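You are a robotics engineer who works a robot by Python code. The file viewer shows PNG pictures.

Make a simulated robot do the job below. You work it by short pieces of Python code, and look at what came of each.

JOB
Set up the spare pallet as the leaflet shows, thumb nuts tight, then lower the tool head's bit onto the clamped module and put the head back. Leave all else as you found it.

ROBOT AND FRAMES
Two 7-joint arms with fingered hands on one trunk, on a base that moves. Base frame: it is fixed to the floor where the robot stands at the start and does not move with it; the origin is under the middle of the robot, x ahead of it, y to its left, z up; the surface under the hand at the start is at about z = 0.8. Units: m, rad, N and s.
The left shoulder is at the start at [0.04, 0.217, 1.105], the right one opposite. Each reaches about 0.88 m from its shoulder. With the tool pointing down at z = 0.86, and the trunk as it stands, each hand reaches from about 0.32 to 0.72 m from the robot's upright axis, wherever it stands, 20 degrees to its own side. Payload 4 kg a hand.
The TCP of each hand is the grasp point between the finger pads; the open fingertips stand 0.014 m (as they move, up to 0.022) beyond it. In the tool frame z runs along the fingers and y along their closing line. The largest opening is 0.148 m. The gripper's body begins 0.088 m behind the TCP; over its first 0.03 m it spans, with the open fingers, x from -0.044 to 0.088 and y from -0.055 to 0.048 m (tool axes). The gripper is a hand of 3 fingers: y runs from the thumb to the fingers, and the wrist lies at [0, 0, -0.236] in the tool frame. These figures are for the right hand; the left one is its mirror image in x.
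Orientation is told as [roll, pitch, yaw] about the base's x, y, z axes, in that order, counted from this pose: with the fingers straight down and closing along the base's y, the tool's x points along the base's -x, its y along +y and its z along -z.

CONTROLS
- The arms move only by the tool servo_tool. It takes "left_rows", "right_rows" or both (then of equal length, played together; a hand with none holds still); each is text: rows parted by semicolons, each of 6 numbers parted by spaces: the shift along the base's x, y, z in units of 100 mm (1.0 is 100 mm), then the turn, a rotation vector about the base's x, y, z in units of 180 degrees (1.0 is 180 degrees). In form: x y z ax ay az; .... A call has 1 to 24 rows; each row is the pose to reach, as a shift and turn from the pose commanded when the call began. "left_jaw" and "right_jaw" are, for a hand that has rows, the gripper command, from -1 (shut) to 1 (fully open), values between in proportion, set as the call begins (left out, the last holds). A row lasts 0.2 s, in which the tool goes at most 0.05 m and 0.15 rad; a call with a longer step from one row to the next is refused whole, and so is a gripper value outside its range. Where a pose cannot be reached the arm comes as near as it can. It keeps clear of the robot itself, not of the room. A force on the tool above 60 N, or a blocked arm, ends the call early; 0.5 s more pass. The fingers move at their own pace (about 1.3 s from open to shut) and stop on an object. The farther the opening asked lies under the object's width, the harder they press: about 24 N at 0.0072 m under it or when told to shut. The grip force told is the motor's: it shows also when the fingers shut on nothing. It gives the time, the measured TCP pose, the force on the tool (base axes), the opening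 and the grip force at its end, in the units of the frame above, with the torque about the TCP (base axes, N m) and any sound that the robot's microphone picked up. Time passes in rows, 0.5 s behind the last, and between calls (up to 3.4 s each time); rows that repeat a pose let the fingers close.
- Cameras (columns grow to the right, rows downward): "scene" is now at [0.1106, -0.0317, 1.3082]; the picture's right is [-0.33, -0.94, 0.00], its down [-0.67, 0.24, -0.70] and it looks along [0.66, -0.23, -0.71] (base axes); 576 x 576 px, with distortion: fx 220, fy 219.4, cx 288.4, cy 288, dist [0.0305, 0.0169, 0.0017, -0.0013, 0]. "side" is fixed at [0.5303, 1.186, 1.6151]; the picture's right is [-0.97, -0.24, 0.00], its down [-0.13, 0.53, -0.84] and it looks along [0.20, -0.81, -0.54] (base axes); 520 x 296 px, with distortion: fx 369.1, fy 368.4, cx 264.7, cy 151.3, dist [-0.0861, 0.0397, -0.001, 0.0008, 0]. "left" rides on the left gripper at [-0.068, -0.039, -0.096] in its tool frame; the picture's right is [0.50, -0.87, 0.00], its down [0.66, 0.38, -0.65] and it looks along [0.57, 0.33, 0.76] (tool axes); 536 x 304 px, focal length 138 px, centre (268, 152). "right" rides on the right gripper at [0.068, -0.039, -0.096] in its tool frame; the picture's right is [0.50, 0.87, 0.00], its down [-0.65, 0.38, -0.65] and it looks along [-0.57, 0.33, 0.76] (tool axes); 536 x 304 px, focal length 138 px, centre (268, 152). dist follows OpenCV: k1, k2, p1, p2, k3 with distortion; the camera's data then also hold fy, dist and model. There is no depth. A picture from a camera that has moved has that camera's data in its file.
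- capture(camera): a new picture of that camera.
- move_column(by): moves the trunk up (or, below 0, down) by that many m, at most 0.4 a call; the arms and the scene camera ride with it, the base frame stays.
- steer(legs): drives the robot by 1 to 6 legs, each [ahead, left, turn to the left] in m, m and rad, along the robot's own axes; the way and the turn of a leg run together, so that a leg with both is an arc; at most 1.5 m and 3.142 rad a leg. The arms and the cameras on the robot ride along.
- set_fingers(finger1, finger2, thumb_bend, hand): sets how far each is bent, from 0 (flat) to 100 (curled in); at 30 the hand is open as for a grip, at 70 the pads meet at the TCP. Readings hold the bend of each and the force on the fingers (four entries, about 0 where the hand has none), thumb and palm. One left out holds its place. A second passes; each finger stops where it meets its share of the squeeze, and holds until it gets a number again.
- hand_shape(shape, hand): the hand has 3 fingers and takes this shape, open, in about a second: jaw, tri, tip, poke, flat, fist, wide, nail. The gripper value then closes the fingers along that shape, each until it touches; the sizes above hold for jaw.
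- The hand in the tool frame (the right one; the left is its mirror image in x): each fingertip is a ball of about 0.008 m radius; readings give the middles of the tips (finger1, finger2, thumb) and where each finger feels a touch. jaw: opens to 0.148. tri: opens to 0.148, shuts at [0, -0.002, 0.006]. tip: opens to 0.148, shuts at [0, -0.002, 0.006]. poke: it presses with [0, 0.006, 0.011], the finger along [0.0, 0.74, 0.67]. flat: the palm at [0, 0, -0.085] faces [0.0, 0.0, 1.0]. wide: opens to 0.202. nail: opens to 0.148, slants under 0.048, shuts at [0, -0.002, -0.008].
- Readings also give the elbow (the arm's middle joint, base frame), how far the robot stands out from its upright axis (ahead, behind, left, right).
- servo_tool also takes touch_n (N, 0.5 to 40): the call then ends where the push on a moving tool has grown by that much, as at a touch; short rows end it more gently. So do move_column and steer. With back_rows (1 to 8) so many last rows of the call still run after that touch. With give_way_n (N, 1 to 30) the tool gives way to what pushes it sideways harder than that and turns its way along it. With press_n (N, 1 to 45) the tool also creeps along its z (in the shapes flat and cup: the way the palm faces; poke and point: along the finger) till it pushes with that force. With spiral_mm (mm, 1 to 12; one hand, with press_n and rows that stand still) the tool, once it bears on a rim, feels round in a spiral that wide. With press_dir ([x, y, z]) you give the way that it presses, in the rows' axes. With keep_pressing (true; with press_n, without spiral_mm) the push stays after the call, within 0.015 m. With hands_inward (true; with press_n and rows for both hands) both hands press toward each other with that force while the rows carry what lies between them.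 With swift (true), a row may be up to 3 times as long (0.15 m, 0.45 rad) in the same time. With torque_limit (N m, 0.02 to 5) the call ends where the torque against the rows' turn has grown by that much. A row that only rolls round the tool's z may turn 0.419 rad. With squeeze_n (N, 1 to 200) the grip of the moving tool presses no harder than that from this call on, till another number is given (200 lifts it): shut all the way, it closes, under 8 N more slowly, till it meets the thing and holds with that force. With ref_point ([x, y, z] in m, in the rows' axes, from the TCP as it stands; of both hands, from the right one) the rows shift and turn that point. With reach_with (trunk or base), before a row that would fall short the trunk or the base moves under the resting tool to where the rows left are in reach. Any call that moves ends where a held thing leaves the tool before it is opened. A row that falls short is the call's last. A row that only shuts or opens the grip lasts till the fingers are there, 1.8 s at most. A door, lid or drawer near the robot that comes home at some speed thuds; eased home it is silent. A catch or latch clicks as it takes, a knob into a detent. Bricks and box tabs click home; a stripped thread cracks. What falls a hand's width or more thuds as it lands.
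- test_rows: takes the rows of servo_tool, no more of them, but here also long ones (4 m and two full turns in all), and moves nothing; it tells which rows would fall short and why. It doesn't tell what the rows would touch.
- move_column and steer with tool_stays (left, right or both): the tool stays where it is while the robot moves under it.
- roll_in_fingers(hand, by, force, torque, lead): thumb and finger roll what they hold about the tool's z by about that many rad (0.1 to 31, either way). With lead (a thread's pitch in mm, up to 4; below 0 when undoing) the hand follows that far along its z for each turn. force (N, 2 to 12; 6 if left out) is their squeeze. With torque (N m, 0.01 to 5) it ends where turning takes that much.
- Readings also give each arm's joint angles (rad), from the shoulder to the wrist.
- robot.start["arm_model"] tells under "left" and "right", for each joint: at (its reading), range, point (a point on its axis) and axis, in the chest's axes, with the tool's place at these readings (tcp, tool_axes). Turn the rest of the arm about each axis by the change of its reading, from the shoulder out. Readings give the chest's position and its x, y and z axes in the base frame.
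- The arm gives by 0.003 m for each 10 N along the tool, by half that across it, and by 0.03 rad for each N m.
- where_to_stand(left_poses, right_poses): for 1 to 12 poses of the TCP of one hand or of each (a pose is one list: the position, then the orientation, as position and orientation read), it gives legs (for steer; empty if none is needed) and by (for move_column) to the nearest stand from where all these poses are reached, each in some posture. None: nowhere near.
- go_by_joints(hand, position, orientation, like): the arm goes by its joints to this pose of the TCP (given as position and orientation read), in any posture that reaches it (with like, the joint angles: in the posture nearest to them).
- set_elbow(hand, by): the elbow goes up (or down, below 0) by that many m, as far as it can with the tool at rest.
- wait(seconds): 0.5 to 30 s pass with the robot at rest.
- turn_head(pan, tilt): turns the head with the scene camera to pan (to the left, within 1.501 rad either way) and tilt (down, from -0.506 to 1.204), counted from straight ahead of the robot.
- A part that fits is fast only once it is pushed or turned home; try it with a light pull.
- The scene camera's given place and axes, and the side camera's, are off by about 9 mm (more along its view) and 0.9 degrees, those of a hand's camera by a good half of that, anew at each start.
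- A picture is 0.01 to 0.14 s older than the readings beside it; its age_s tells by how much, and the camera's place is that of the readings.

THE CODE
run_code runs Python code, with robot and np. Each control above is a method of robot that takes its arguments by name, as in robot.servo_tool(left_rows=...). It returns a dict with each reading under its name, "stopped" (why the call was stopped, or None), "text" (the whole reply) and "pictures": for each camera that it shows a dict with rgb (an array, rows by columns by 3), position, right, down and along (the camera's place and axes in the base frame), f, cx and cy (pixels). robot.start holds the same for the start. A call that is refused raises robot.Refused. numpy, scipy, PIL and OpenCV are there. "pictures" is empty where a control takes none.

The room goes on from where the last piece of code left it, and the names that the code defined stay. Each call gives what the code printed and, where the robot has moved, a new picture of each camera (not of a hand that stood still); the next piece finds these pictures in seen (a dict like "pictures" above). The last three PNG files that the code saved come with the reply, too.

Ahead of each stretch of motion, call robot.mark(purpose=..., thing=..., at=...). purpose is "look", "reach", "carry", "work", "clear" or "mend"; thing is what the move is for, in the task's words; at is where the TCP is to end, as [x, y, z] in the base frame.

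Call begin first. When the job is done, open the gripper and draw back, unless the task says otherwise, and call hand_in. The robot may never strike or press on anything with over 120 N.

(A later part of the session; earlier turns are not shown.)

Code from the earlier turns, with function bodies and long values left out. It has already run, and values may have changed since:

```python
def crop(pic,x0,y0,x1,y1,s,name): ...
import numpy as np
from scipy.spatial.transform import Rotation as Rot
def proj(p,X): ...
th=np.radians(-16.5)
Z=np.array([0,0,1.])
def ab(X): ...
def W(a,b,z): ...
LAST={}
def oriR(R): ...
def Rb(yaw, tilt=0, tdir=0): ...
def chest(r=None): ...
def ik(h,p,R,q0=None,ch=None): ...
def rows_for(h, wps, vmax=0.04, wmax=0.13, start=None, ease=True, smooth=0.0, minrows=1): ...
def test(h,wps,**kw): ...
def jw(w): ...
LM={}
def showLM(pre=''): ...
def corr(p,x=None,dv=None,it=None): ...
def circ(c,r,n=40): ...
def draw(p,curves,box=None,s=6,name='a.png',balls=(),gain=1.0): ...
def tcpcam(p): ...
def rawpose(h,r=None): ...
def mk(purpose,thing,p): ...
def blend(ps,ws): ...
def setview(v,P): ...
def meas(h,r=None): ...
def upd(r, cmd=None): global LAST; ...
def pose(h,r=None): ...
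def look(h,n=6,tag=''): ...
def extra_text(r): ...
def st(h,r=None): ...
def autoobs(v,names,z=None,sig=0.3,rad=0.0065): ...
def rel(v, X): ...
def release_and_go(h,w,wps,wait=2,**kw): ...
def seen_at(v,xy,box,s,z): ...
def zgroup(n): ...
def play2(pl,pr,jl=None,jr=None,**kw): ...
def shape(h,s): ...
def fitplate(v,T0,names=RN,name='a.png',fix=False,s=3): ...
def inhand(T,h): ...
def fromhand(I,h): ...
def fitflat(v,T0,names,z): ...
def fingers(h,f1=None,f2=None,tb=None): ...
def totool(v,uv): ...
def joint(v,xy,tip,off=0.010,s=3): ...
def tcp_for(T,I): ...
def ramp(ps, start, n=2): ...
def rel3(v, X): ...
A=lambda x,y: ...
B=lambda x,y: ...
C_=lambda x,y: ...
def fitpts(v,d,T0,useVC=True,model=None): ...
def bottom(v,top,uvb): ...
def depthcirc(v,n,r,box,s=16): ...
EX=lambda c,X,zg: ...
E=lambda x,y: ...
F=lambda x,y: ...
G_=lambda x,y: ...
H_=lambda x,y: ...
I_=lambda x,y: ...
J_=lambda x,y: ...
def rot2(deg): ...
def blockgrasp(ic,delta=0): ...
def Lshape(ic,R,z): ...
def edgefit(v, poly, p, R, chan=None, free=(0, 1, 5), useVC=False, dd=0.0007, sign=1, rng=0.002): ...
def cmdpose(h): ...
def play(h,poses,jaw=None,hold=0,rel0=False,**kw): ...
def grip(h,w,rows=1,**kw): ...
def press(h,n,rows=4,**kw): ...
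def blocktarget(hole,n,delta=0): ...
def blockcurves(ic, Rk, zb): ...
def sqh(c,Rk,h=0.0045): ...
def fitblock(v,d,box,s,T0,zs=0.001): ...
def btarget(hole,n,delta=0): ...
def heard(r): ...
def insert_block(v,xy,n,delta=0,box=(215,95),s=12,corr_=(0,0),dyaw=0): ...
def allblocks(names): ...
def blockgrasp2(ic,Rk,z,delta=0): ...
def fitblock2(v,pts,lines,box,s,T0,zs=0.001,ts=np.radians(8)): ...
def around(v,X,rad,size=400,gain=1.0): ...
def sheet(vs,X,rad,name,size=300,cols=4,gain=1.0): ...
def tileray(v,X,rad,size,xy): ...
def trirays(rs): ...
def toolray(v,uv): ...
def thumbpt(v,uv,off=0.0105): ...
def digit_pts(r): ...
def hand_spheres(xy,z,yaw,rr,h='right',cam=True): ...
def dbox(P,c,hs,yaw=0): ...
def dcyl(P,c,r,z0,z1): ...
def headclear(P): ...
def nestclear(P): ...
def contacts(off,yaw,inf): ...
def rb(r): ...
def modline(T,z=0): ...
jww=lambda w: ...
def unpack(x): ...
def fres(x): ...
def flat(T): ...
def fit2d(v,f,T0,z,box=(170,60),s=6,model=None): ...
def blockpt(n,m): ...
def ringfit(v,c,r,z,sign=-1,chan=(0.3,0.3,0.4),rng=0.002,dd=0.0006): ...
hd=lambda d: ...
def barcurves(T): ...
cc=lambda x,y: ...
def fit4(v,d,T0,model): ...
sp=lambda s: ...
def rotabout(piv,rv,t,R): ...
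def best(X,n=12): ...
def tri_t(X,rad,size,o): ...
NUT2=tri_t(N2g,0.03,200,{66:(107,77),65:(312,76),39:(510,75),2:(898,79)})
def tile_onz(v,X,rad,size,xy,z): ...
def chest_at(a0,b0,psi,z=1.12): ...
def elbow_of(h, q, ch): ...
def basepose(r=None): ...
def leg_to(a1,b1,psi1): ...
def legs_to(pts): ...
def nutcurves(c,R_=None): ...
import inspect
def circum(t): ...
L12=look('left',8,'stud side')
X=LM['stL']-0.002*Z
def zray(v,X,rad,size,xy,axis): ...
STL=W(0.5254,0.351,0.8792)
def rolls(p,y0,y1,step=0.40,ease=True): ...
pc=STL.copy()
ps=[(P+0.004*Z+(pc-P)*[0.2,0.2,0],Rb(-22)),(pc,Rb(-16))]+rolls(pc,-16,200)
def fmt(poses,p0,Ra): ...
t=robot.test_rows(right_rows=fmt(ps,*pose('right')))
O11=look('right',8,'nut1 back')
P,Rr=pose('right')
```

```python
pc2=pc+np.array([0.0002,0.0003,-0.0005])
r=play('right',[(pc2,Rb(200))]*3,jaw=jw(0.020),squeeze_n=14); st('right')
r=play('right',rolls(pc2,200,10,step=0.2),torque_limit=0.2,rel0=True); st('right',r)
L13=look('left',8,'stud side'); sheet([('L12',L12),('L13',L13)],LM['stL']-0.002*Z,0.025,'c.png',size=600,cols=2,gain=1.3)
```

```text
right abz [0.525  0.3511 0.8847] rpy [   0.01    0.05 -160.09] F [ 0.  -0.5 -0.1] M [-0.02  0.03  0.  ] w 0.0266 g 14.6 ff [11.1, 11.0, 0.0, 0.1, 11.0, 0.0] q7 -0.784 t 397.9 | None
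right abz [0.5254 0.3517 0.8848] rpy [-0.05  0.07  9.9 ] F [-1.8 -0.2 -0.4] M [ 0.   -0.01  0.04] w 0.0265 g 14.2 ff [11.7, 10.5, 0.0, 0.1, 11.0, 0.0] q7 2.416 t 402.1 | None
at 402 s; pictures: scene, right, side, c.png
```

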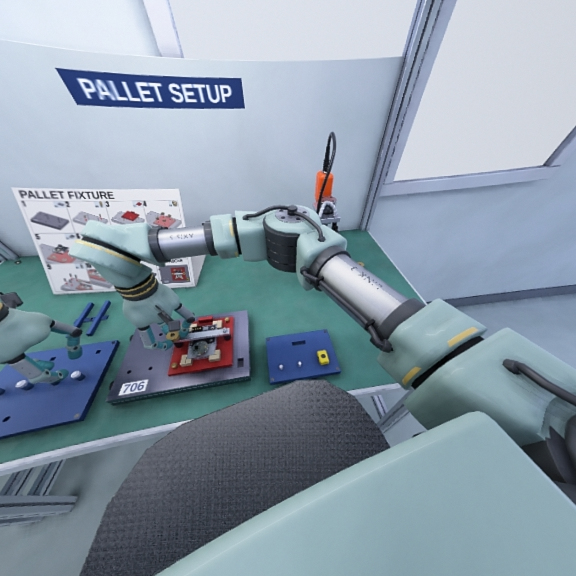

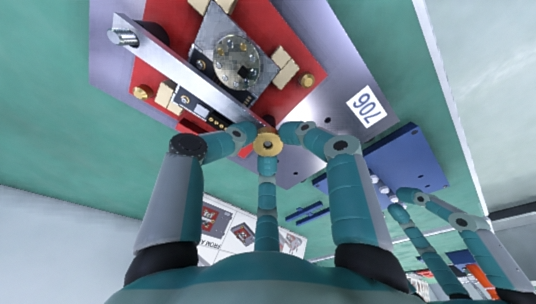

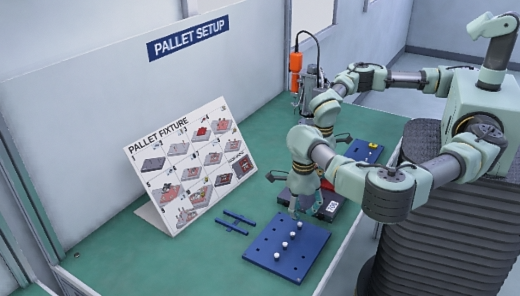

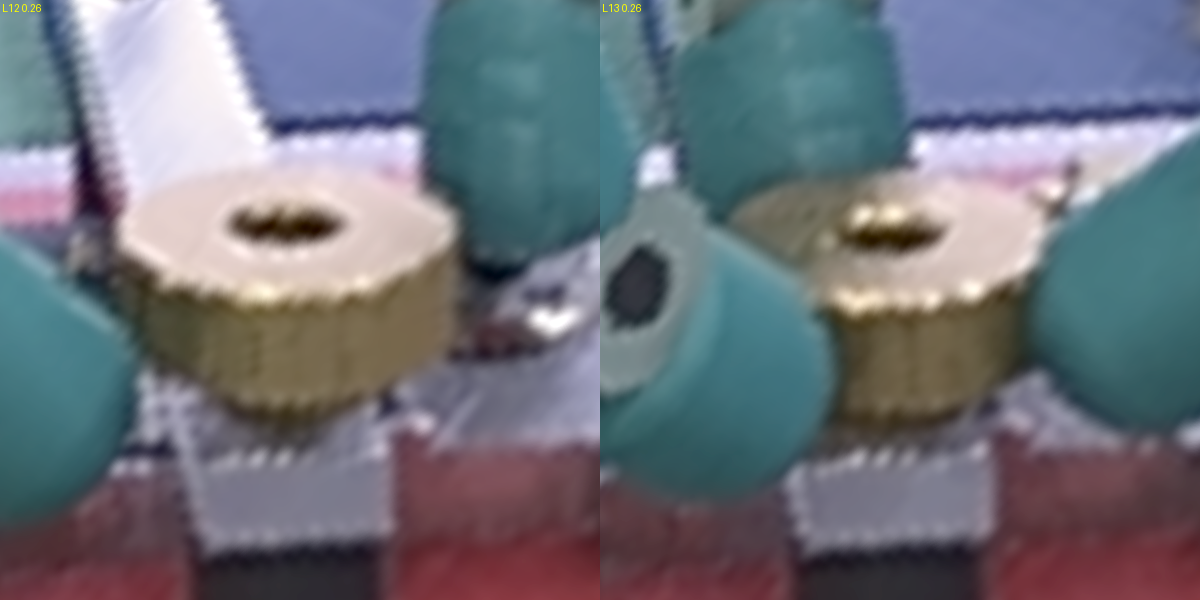

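```python
P,Rr=pose('right'); T=P+np.array(LAST['right_fingertips'])@Rr.T; print(ab(T[0]),ab(T[1]),ab(T[2]))
for xy in [(110,500),(60,492),(170,482),(235,370)]:
    o,e=tileray(L13,X,0.025,600,xy); print(xy,np.linalg.norm(np.cross(T[1]-o,e)).round(4))
for xy in [(560,430),(430,320)]:
    o,e=tileray(L13,X,0.025,600,xy); print(xy,np.linalg.norm(np.cross(T[0]-o,e)).round(4))
print(ab(zray(L13,X,0.025,600,(290,231),STL)))
t=robot.test_rows(right_rows=fmt(rolls(P,10,300),*pose('right'))); print(t['text'][:400])
```

```text
[0.508  0.3589 0.8793] [0.5391 0.3628 0.8803] [0.5285 0.3334 0.8793]
(110, 500) 0.0138
(60, 492) 0.0146
(170, 482) 0.0123
(235, 370) 0.0077
(560, 430) 0.0115
(430, 320) 0.0075
[0.5257 0.351  0.8829]
every row is in reach
right fingertips at the last pose, as now bent (base frame): [[0.61, 0.205, 0.879], [0.617, 0.174, 0.879], [0.586, 0.183, 0.879]]
at 402 s; pictures: scene, side
```

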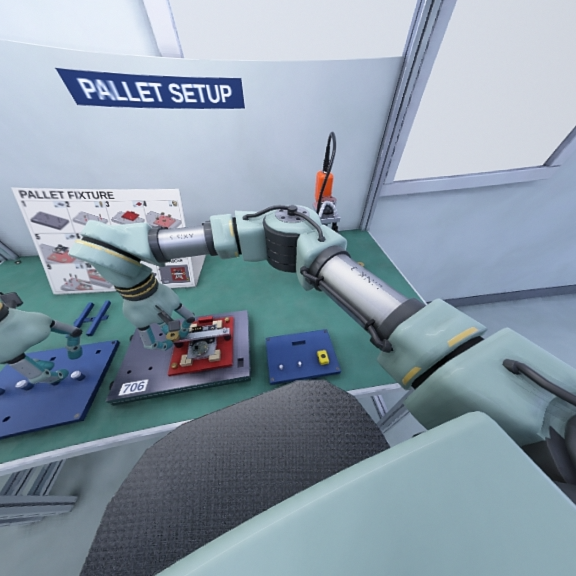

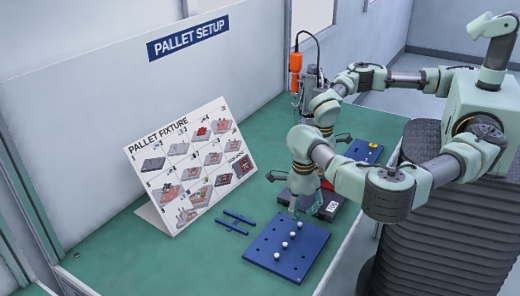

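```python
def stroke(h,p,y0,yb,y1,tl=0.2,sq=14,step=0.25,wo=0.040):
    r=play(h,[(p,Rb(y0))]+rolls(p,y0,yb),jaw=jw(wo),rel0=True); st(h)
    if r['stopped']: return r
    r=play(h,[(p,Rb(yb))]*2,jaw=jw(0.020),squeeze_n=sq,rel0=True); st(h)
    r=play(h,rolls(p,yb,y1,step=step),torque_limit=tl,rel0=True); st(h,r); return r
pc2=W(0.5252,0.3513,0.8847)
r=stroke('right',pc2,10,290,0)
L14=look('left',8,'stud side'); sheet([('L13',L13),('L14',L14)],LM['stL']-0.002*Z,0.025,'c.png',size=600,cols=2,gain=1.3)
```

```text
right abz [0.5253 0.3509 0.8845] rpy [ -0.06  -0.09 -69.99] F [-1.2  0.4 -0.1] M [ 0.   -0.01 -0.04] w 0.0398 g 0.1 ff [0.0, 0.0, 0.0, 0.0, 0.0, 0.0] q7 -2.349 t 406.4 | None
right abz [0.5258 0.3511 0.8845] rpy [ -0.01   0.05 -69.98] F [ 0.6 -0.7  0.2] M [-0.01 -0.01 -0.02] w 0.0264 g 9.3 ff [8.2, 8.1, 0.0, 0.0, 7.1, 0.0] q7 -2.342 t 407.8 | None
right abz [0.5254 0.3512 0.8846] rpy [0.05 0.07 0.06] F [ 2.   2.9 -0.3] M [-0.03 -0.02  0.15] w 0.0263 g 13.8 ff [11.7, 11.5, 0.1, 0.0, 9.0, 0.1] q7 2.601 t 412.8 | None
at 413 s; pictures: scene, right, side, c.png
```

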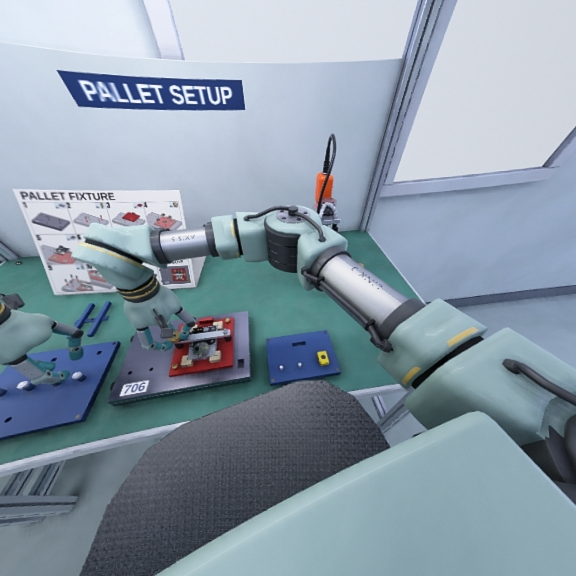

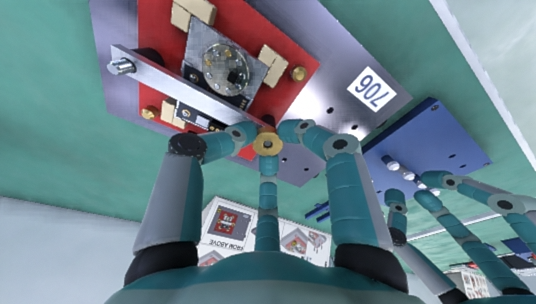

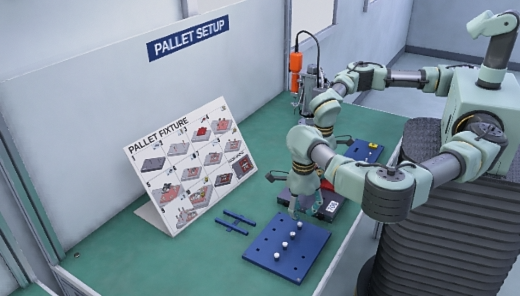

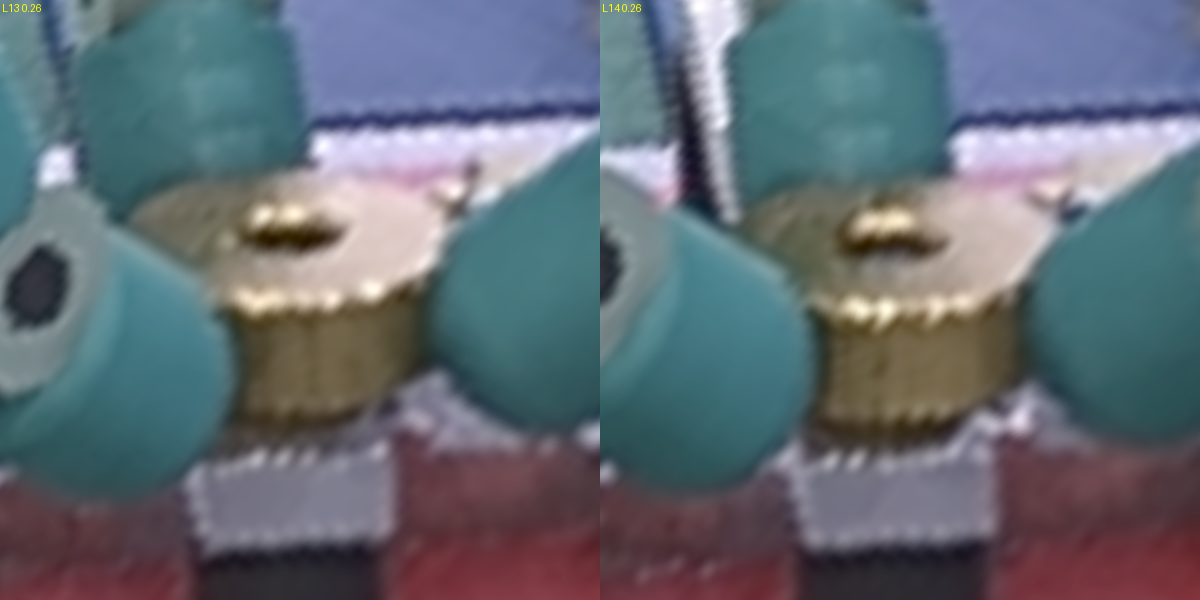

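```python
p=W(0.5254,0.3515,0.8843)
r=play('right',[(p,Rb(0))]+rolls(p,0,150),jaw=jw(0.040),rel0=True); st('right')
r=play('right',[(p,Rb(150))]*3,jaw=jw(0.016),squeeze_n=30,rel0=True); st('right')
r=play('right',rolls(p,150,30,step=0.1),torque_limit=0.4,rel0=True); st('right',r)
L15=look('left',8,'stud side'); sheet([('L14',L14),('L15',L15)],LM['stL']-0.002*Z,0.025,'c.png',size=600,cols=2,gain=1.3)
```

```text
right abz [0.525  0.3515 0.8849] rpy [  0.06   0.11 149.93] F [ 0.3 -0.3 -0.6] M [-0.02 -0.01 -0.02] w 0.0392 g 0.0 ff [0.1, 0.1, 0.0, 0.1, 0.1, 0.0] q7 0.079 t 415.2 | None
right abz [0.5252 0.3515 0.8842] rpy [  0.03  -0.09 150.03] F [ 0.1 -1.3 -0.4] M [ 0.02 -0.01 -0.03] w 0.029 g 23.8 ff [19.4, 19.1, 0.0, 0.0, 17.8, 0.1] q7 0.072 t 416.4 | None
right abz [0.5304 0.3519 0.8902] rpy [-0.26 -0.92 29.8 ] F [10.9 -1.7 10.9] M [-0.04 -0.2   0.01] w 0.0101 g 0.7 ff [7.0, 7.0, 0.1, 0.1, 3.8, 0.0] q7 2.105 t 423.6 | None
at 424 s; pictures: scene, right, side, c.png
```

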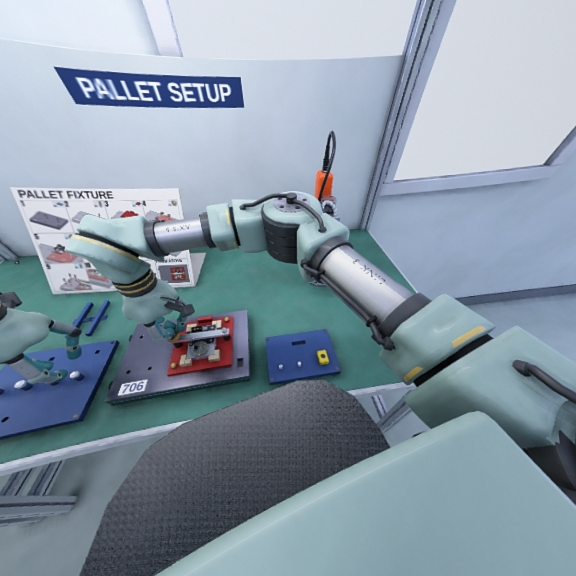

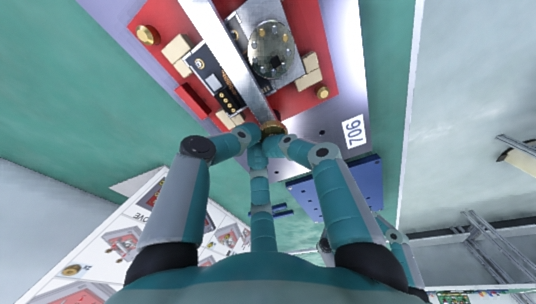

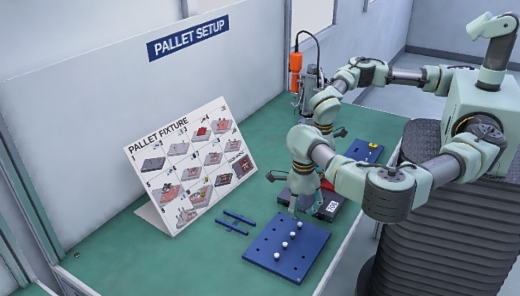

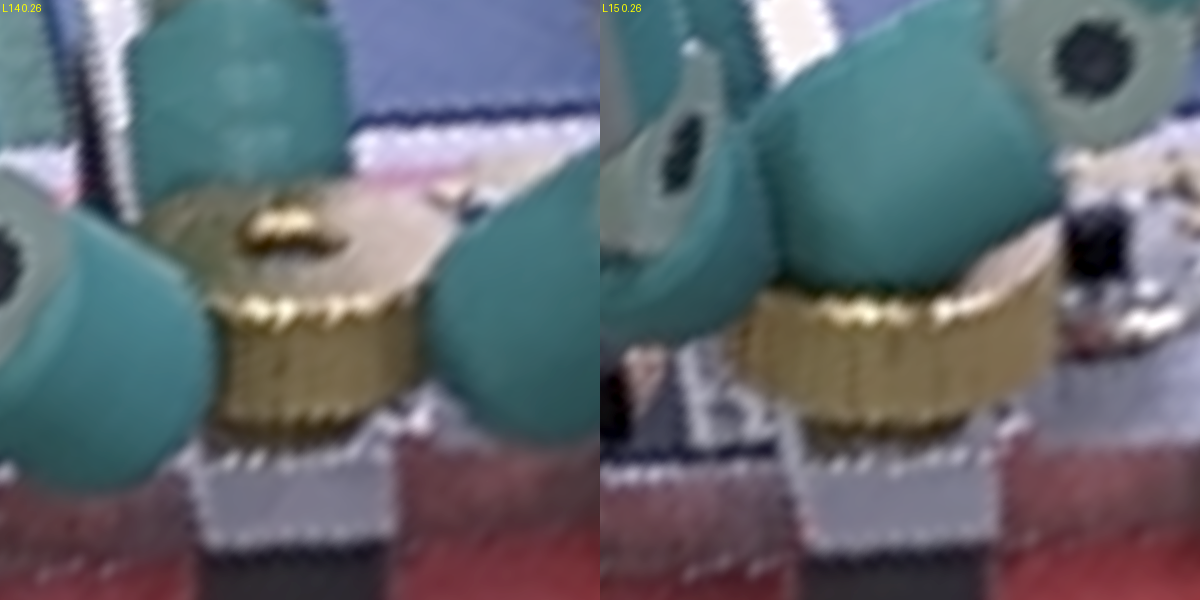

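```python
pl=W(0.5253,0.3514,0.8822)
mk('mend','thumb nut',pl)
ps=[(p+0.007*Z,Rb(30)),(p+0.007*Z,Rb(30))]+rolls(p+0.007*Z,30,88)+[(pl+0.003*Z,Rb(88)),(pl,Rb(88))]
r=upd(robot.servo_tool(right_rows=fmt(ps,p,Rb(30)),right_jaw=jw(0.042)),{'right':ps[-1]}); st('right',r)
O12=look('right',8,'nut1 low'); crop(O12,230,100,310,170,13,'a.png'); print((proj(corr(O12,None,np.zeros(6)),W(0.5254,0.3514,0.882))-[230,100]+.5)*13)
L16=look('left',8,'stud side'); sheet([('L15',L15),('L16',L16)],LM['stL']-0.002*Z,0.025,'c.png',size=600,cols=2,gain=1.3)
```

```text
right abz [0.5249 0.3517 0.8825] rpy [ 0.02  0.05 88.05] F [-0.6 -0.7  0.4] M [ 0.   -0.04  0.03] w 0.0421 g 0.0 ff [0.0, 0.1, 0.0, 0.0, 0.0, 0.1] q7 1.136 t 425.7 | None
[[491.16236131 587.79497993]]
at 426 s; pictures: scene, right, side, a.png, c.png
```

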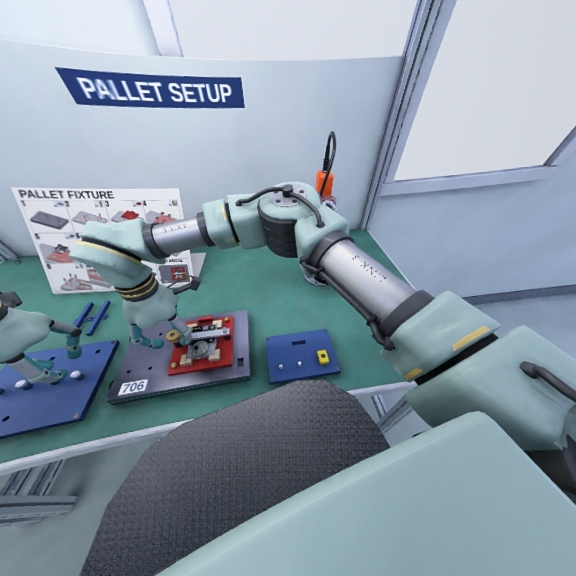

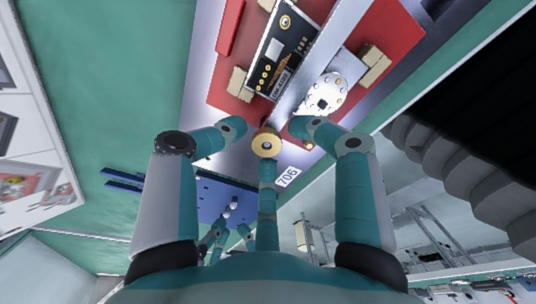

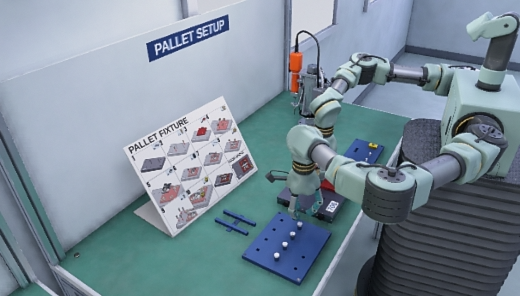

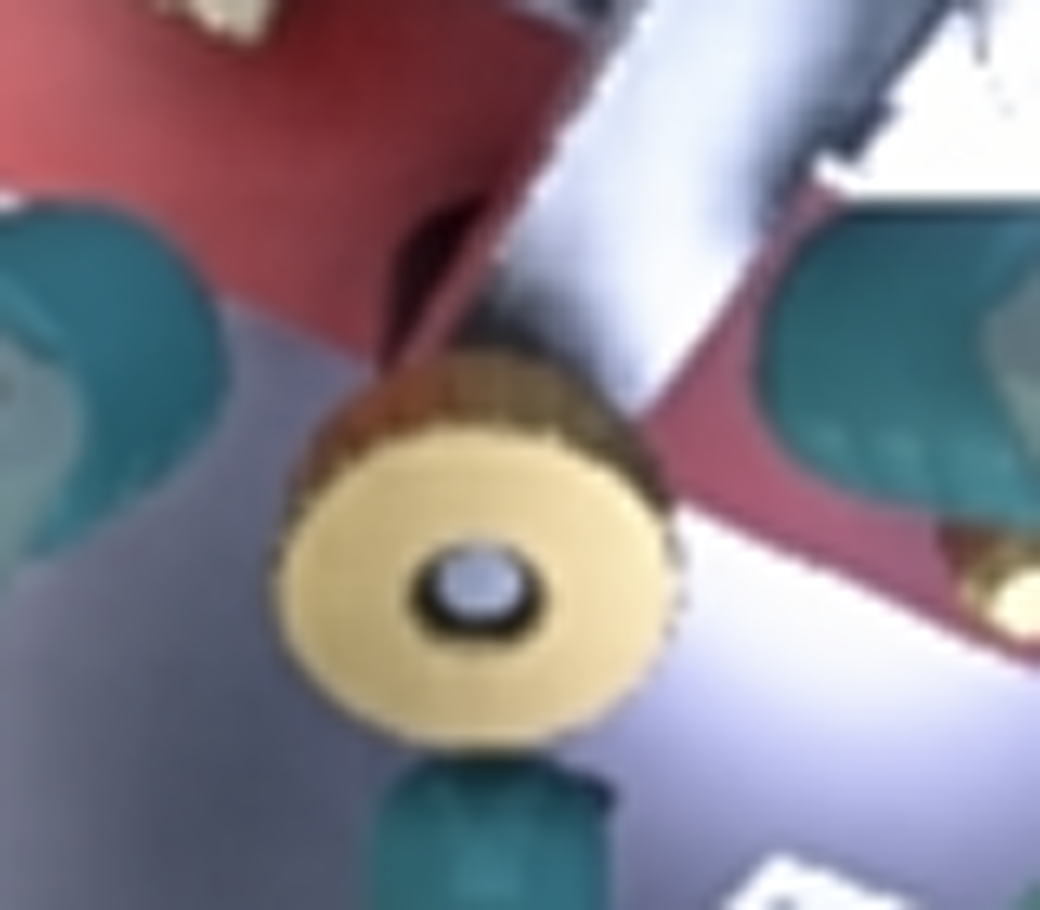

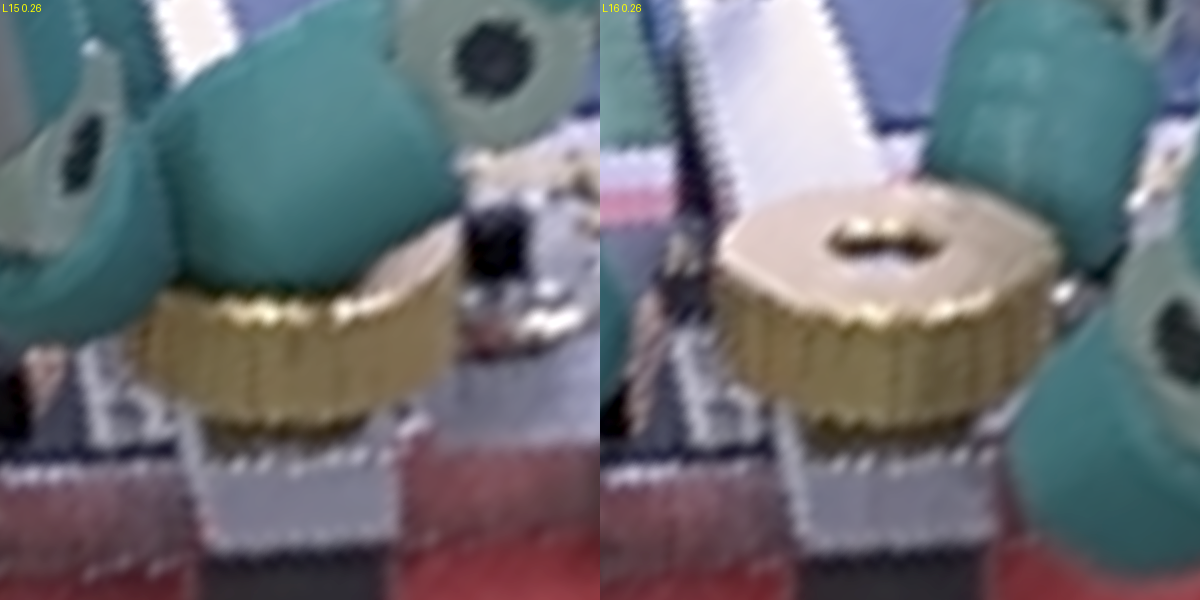

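```python
mk('work','thumb nut',pl)
r=play('right',[(pl,Rb(88))]*3,jaw=jw(0.018),squeeze_n=24,rel0=True); st('right'); print(LAST['right_fingertips'])
r=play('right',rolls(pl,88,70,step=0.06,ease=False),torque_limit=0.4,rel0=True); st('right',r); print(LAST['right_fingertips'])
L17=look('left',8,'stud side'); sheet([('L16',L16),('L17',L17)],LM['stL']-0.002*Z,0.025,'c.png',size=600,cols=2,gain=1.3)
```

```text
right abz [0.5252 0.352  0.8824] rpy [ 0.01  0.05 88.05] F [-0.5  2.3  0.3] M [ 0.05 -0.02  0.04] w 0.0225 g 18.8 ff [19.6, 19.5, 0.0, 0.1, 20.2, 0.1] q7 1.133 t 426.8 | None
[[0.0149, 0.0098, 0.0051], [-0.014, 0.0082, 0.0043], [0.0001, -0.0164, 0.0053]]
right abz [0.5256 0.3513 0.8825] rpy [ 0.06 -0.07 70.18] F [-1.7  2.3  1. ] M [0.08 0.   0.2 ] w 0.0213 g 10.9 ff [8.9, 12.2, 0.0, 0.0, 9.0, 0.0] q7 1.433 t 428.7 | None
[[0.0146, 0.0065, 0.0042], [-0.0141, 0.0122, 0.0052], [-0.0001, -0.017, 0.0045]]
at 429 s; pictures: scene, right, side, c.png
```

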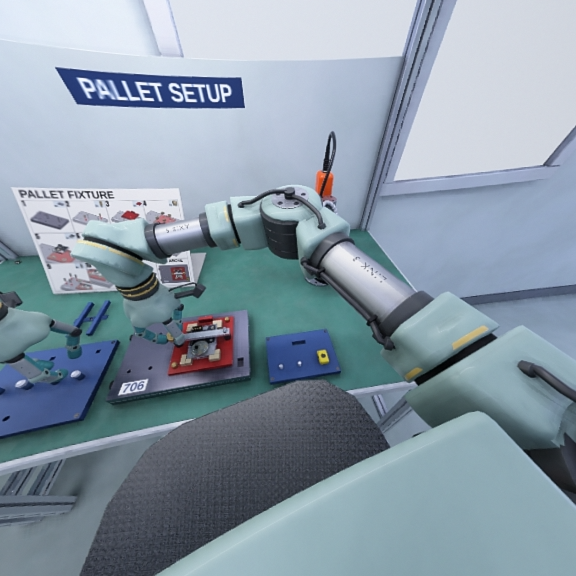

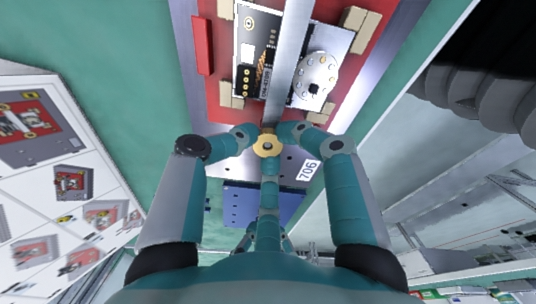

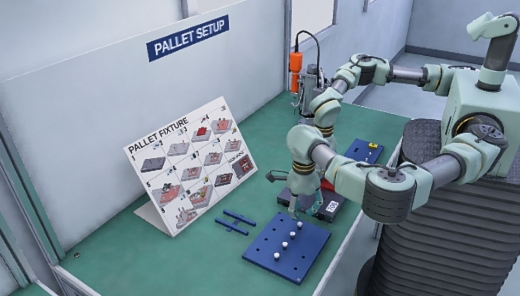

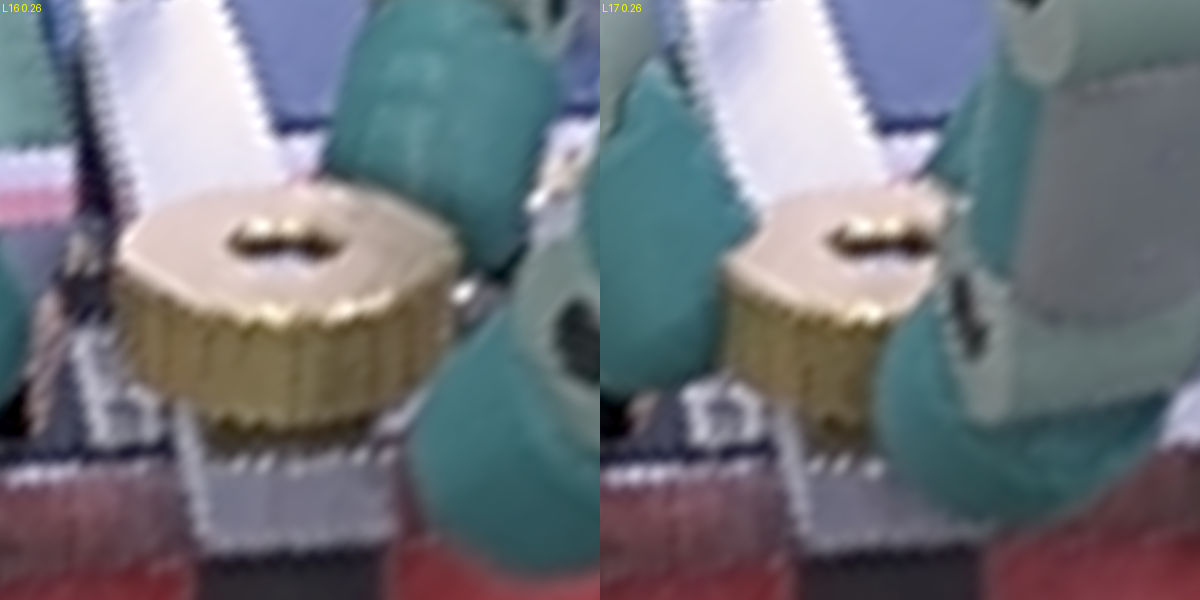

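```python
r=play('right',[(pl,Rb(70))]+rolls(pl,70,52,step=0.06,ease=False),jaw=jw(0.011),squeeze_n=26,torque_limit=0.4,rel0=True); st('right',r); print(LAST['right_fingertips'])
L18=look('left',16,'stud side'); sheet([('L16',L16),('L17',L17),('L18',L18)],LM['stL']-0.002*Z,0.018,'c.png',size=500,cols=3,gain=1.3)
O13=look('right',8,'nut1 low'); crop(O13,230,100,310,170,13,'a.png');
```

```text
right abz [0.5249 0.3513 0.8819] rpy [-0.26  0.15 52.7 ] F [-2.2 -1.1  0.9] M [0.02 0.02 0.44] w 0.0215 g 23.9 ff [22.1, 27.6, 0.1, 0.1, 24.2, 0.0] q7 1.735 t 430.7 | None
[[0.0146, 0.0065, 0.0042], [-0.0135, 0.0118, 0.0056], [0.0, -0.0161, 0.0047]]
at 431 s; pictures: scene, right, side, c.png, a.png
```

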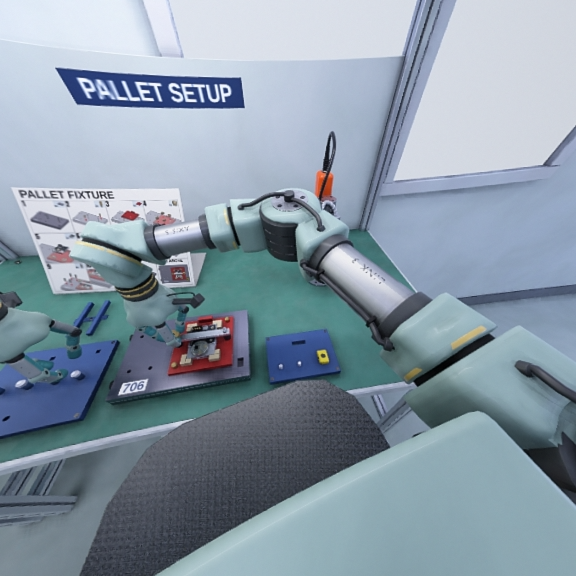

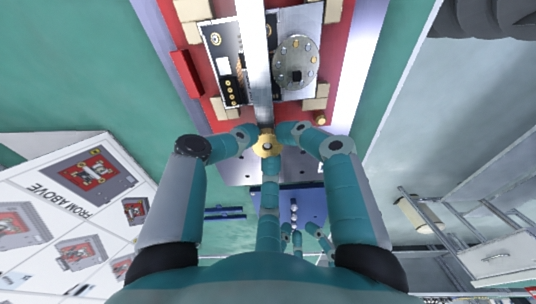

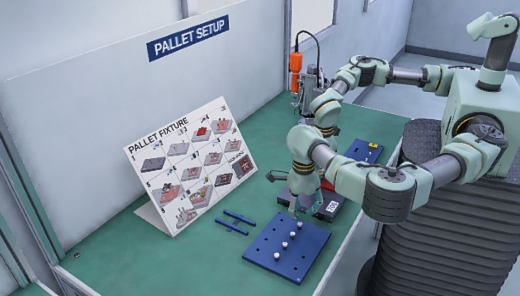

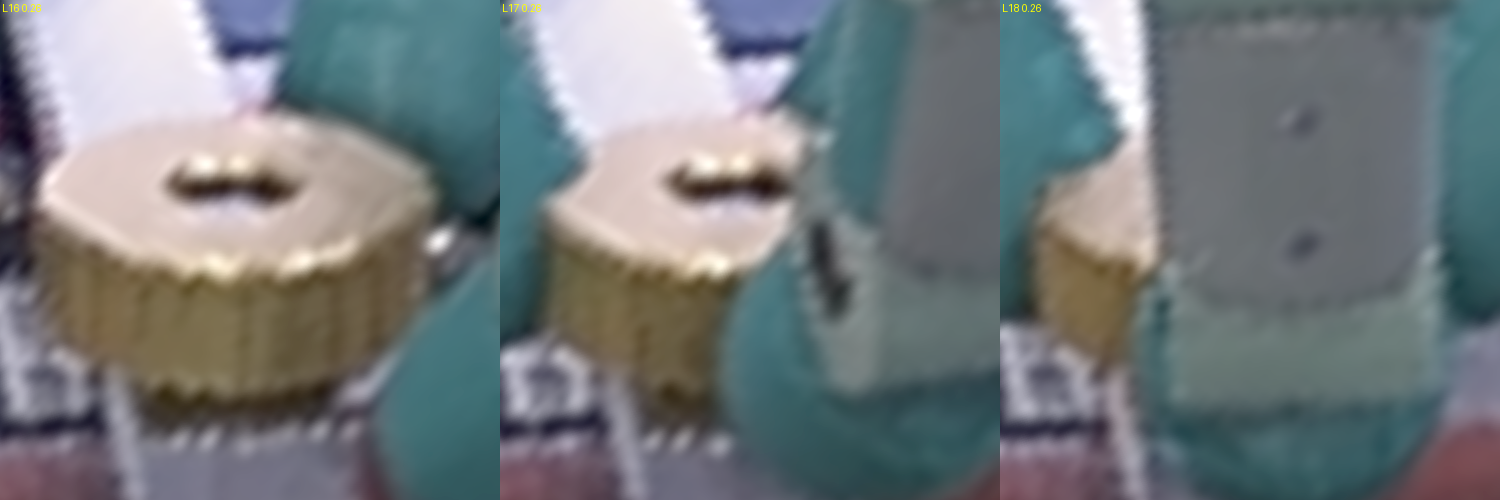

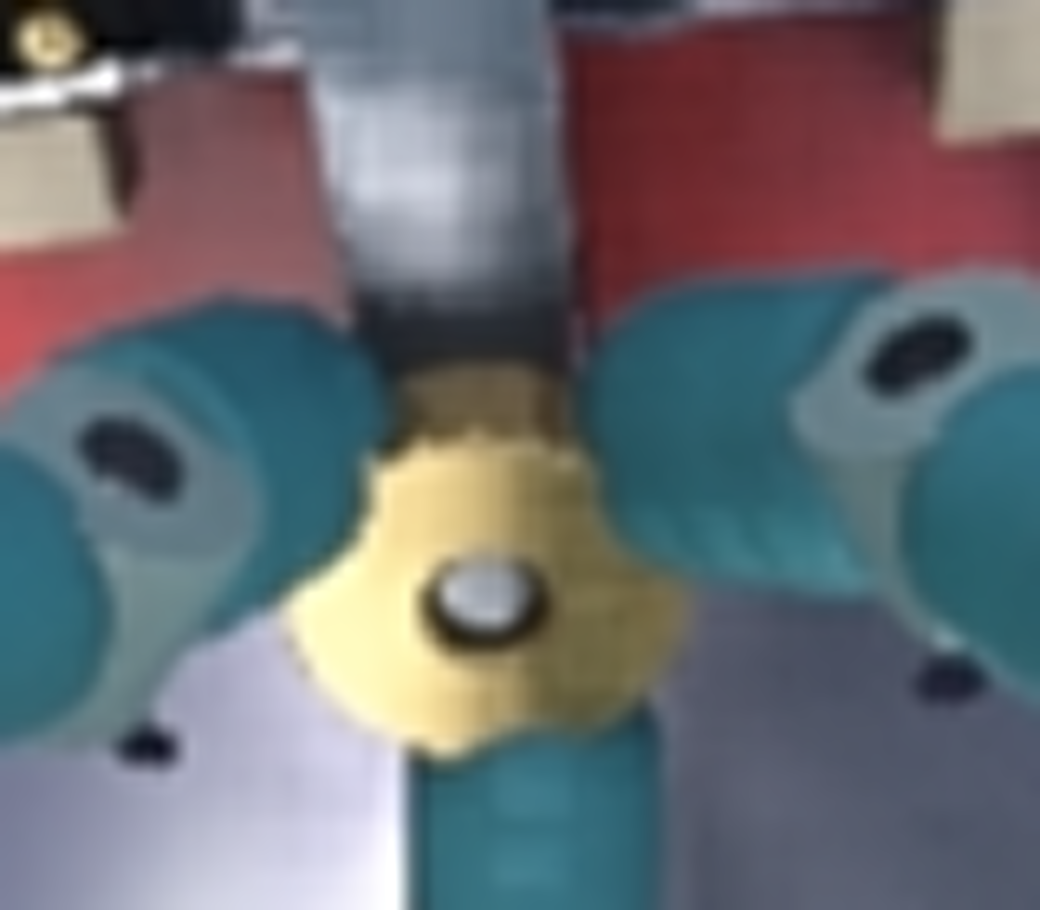

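```python
r=play('right',rolls(pl,52,38,step=0.06,ease=False),torque_limit=0.2,rel0=True); st('right',r); print(LAST['right_fingertips'])
L19=look('left',16,'stud side'); sheet([('L16',L16),('L17',L17),('L19',L19)],LM['stL']-0.002*Z,0.018,'c.png',size=500,cols=3,gain=1.3)
```

```text
right abz [0.5308 0.3527 0.8862] rpy [ 0.02 -0.95 37.01] F [10.1  4.4  5.4] M [ 0.05 -0.07  0.03] w 0.0135 g 7.3 ff [15.4, 0.0, 0.0, 0.0, 2.9, 0.0] q7 2.002 t 432.4 | None
[[-0.0066, 0.0044, -0.0052], [-0.0162, 0.0035, 0.0064], [-0.0002, -0.0145, 0.0059]]
at 432 s; pictures: scene, right, side, c.png
```

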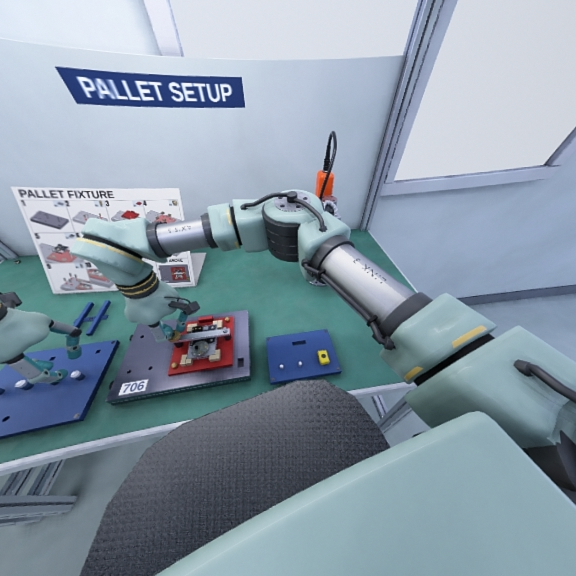

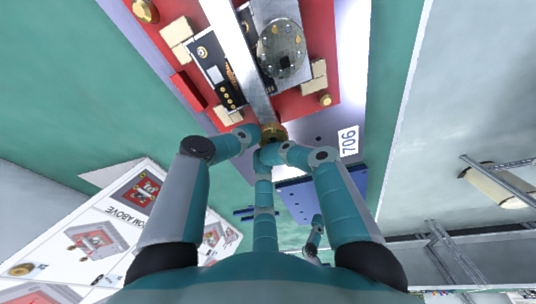

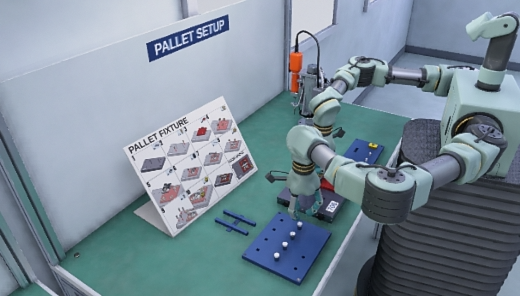

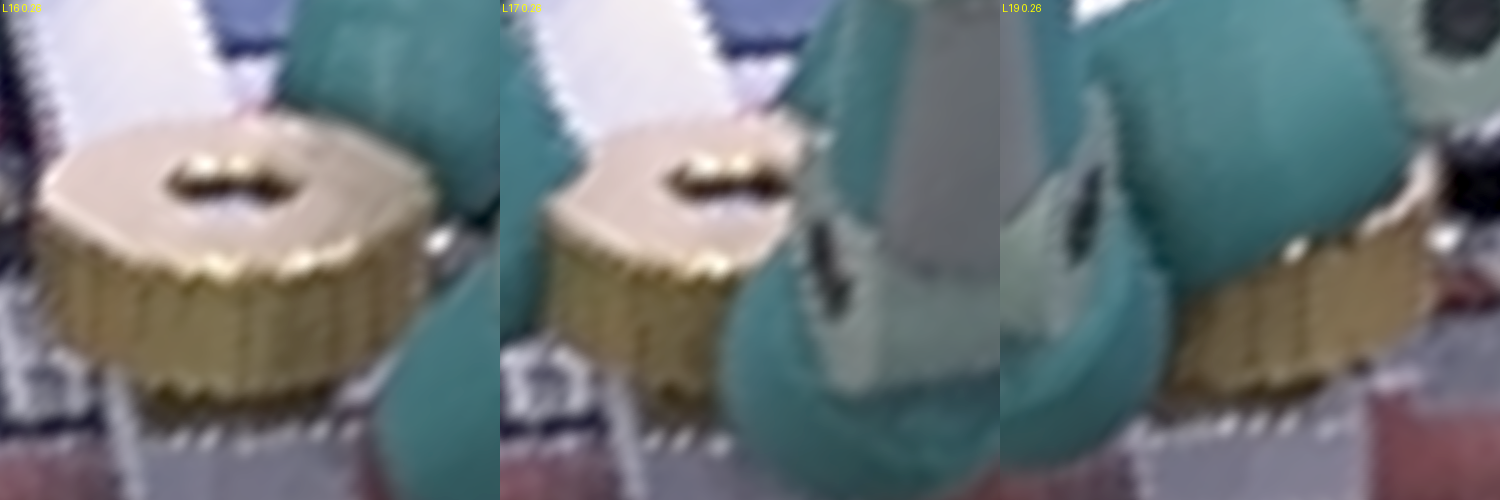

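```python
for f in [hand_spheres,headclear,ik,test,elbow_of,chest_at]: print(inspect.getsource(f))
print(ab(NUT2),NUT2)
wps=[(W(0.5253,0.3514,0.925),Rb(40)),(W(0.53,0.15,0.94),Rb(45)),(W(0.53,-0.10,0.93),Rb(50)),(W(0.60,-0.225,0.91),Rb(58)),(W(0.7715,-0.2283,0.85),Rb(60))]
ps=rows_for('right',wps,vmax=0.045,smooth=1.5)
print(len(ps))
for p_,R_ in ps[::2]: print(ab(p_), headclear(hand_spheres('right',p_,R_,0.042)) if True else '')
```

```text
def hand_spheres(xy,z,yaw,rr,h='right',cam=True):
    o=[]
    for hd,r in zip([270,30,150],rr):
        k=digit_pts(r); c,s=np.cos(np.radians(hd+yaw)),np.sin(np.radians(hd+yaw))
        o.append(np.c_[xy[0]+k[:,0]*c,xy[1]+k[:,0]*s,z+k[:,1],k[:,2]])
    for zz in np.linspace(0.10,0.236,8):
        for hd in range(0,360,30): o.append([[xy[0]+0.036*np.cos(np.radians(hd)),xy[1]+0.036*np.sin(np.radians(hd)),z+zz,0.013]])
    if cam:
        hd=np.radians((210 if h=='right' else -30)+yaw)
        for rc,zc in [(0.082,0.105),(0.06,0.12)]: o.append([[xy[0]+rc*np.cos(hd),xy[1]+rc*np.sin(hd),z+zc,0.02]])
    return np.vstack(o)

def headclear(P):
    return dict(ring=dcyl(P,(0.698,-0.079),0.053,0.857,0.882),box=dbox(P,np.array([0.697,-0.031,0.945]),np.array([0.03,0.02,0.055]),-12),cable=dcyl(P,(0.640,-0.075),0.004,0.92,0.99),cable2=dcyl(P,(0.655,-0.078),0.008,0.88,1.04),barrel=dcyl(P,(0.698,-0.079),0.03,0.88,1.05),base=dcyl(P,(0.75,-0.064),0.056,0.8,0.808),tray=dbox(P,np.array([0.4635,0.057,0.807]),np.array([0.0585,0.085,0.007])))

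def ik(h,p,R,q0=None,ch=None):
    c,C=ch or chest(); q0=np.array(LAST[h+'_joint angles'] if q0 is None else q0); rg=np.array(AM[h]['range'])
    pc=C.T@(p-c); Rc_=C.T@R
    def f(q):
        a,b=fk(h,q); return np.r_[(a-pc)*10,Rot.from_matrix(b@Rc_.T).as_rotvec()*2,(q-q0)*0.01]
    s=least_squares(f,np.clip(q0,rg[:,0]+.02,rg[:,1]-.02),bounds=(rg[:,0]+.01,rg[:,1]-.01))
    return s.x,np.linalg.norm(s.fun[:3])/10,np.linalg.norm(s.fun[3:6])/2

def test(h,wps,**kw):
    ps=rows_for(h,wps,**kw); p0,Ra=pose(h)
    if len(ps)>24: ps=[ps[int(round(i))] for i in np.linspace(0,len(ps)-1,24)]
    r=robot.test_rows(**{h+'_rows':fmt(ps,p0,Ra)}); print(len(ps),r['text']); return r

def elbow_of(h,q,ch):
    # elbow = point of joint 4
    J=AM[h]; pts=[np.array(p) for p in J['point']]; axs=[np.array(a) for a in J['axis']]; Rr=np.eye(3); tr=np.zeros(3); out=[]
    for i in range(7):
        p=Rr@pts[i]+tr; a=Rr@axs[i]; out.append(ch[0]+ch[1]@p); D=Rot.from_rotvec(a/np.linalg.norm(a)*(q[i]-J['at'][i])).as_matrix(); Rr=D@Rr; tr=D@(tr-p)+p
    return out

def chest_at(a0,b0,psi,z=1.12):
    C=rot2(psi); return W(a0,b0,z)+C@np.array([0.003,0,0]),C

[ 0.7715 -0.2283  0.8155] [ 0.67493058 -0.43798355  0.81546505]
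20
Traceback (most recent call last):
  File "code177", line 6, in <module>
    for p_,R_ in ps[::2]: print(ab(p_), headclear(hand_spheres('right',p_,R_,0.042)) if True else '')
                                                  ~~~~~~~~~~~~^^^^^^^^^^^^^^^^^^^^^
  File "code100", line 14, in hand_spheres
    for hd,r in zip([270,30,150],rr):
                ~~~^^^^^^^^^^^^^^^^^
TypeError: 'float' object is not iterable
at 432 s; pictures: none, as the robot has not moved
```

```python
def yaw_of(R): return np.degrees(oriR(Rot.from_euler('z',-th).as_matrix()@R))[2]
q=np.array(LAST['right_joint angles']); ch=chest()
for p_,R_ in ps[1::2]:
    a_=ab(p_); hc=headclear(hand_spheres(a_[:2],a_[2],yaw_of(R_),[0.029]*3)); k=min(hc,key=hc.get)
    q,e,er=ik('right',p_,R_,q); J=elbow_of('right',q,ch)
    print(a_,k,round(hc[k],3),'q',q.round(2),round(e,4),'elbow',ab(J[3]),'wrist',ab(J[5]))
t=robot.test_rows(right_rows=fmt(ps,*pose('right'))); print(t['text'][:400])
```

```text
[0.527  0.3176 0.9209] tray 0.177 q [ 1.72 -0.03 -1.64  1.46 -2.    1.83  1.93] 0.0 elbow [0.5188 0.0385 1.1684] wrist [0.527  0.3176 1.1565]
[0.5279 0.2382 0.9334] tray 0.131 q [ 1.74  0.19 -1.63  1.72 -1.99  1.84  1.93] 0.0 elbow [ 0.5311 -0.0411  1.179 ] wrist [0.5279 0.2382 1.169 ]
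[0.5296 0.1523 0.9379] tray 0.11 q [ 1.77  0.43 -1.64  1.93 -1.98  1.84  1.87] 0.0 elbow [ 0.5253 -0.1269  1.1835] wrist [0.5295 0.1523 1.1735]
[0.53   0.0663 0.9367] box 0.093 q [ 1.79  0.67 -1.67  2.07 -1.98  1.83  1.75] 0.0 elbow [ 0.4993 -0.2112  1.1831] wrist [0.5299 0.0664 1.1723]
[ 0.53   -0.0197  0.9332] cable 0.053 q [ 1.83  0.91 -1.73  2.15 -1.99  1.84  1.55] 0.0 elbow [ 0.4533 -0.2882  1.1787] wrist [ 0.5299 -0.0196  1.1688]
[ 0.5402 -0.1029  0.9277] cable2 0.062 q [ 1.88  1.12 -1.81  2.12 -2.02  1.86  1.25] 0.0 elbow [ 0.3999 -0.3444  1.1691] wrist [ 0.5401 -0.1028  1.1633]
[ 0.575  -0.1782  0.9171] cable 0.06 q [ 1.9   1.23 -1.88  1.93 -2.05  1.86  0.87] 0.0 elbow [ 0.3699 -0.3679  1.16  ] wrist [ 0.5749 -0.1781  1.1526]
[ 0.6338 -0.2211  0.898 ] barrel 0.063 q [ 1.85  1.17 -1.91  1.63 -2.02  1.78  0.61] 0.0 elbow [ 0.3893 -0.3547  1.1563] wrist [ 0.6337 -0.2211  1.1336]
[ 0.7126 -0.2272  0.8706] ring 0.039 q [ 1.72  0.96 -1.89  1.2  -1.93  1.7   0.4 ] 0.0 elbow [ 0.4463 -0.3031  1.1441] wrist [ 0.7125 -0.2271  1.1062]
[ 0.7715 -0.2283  0.85  ] ring 0.054 q [ 1.61  0.74 -1.86  0.71 -1.86  1.7   0.13] 0.0 elbow [ 0.4943 -0.2344  1.1215] wrist [ 0.7714 -0.2282  1.0856]
every row is in reach
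right fingertips at the last pose, as now bent (base frame): [[0.671, -0.43, 0.85], [0.679, -0.424, 0.839], [0.68, -0.449, 0.839]]
at 432 s; pictures: scene, side
```

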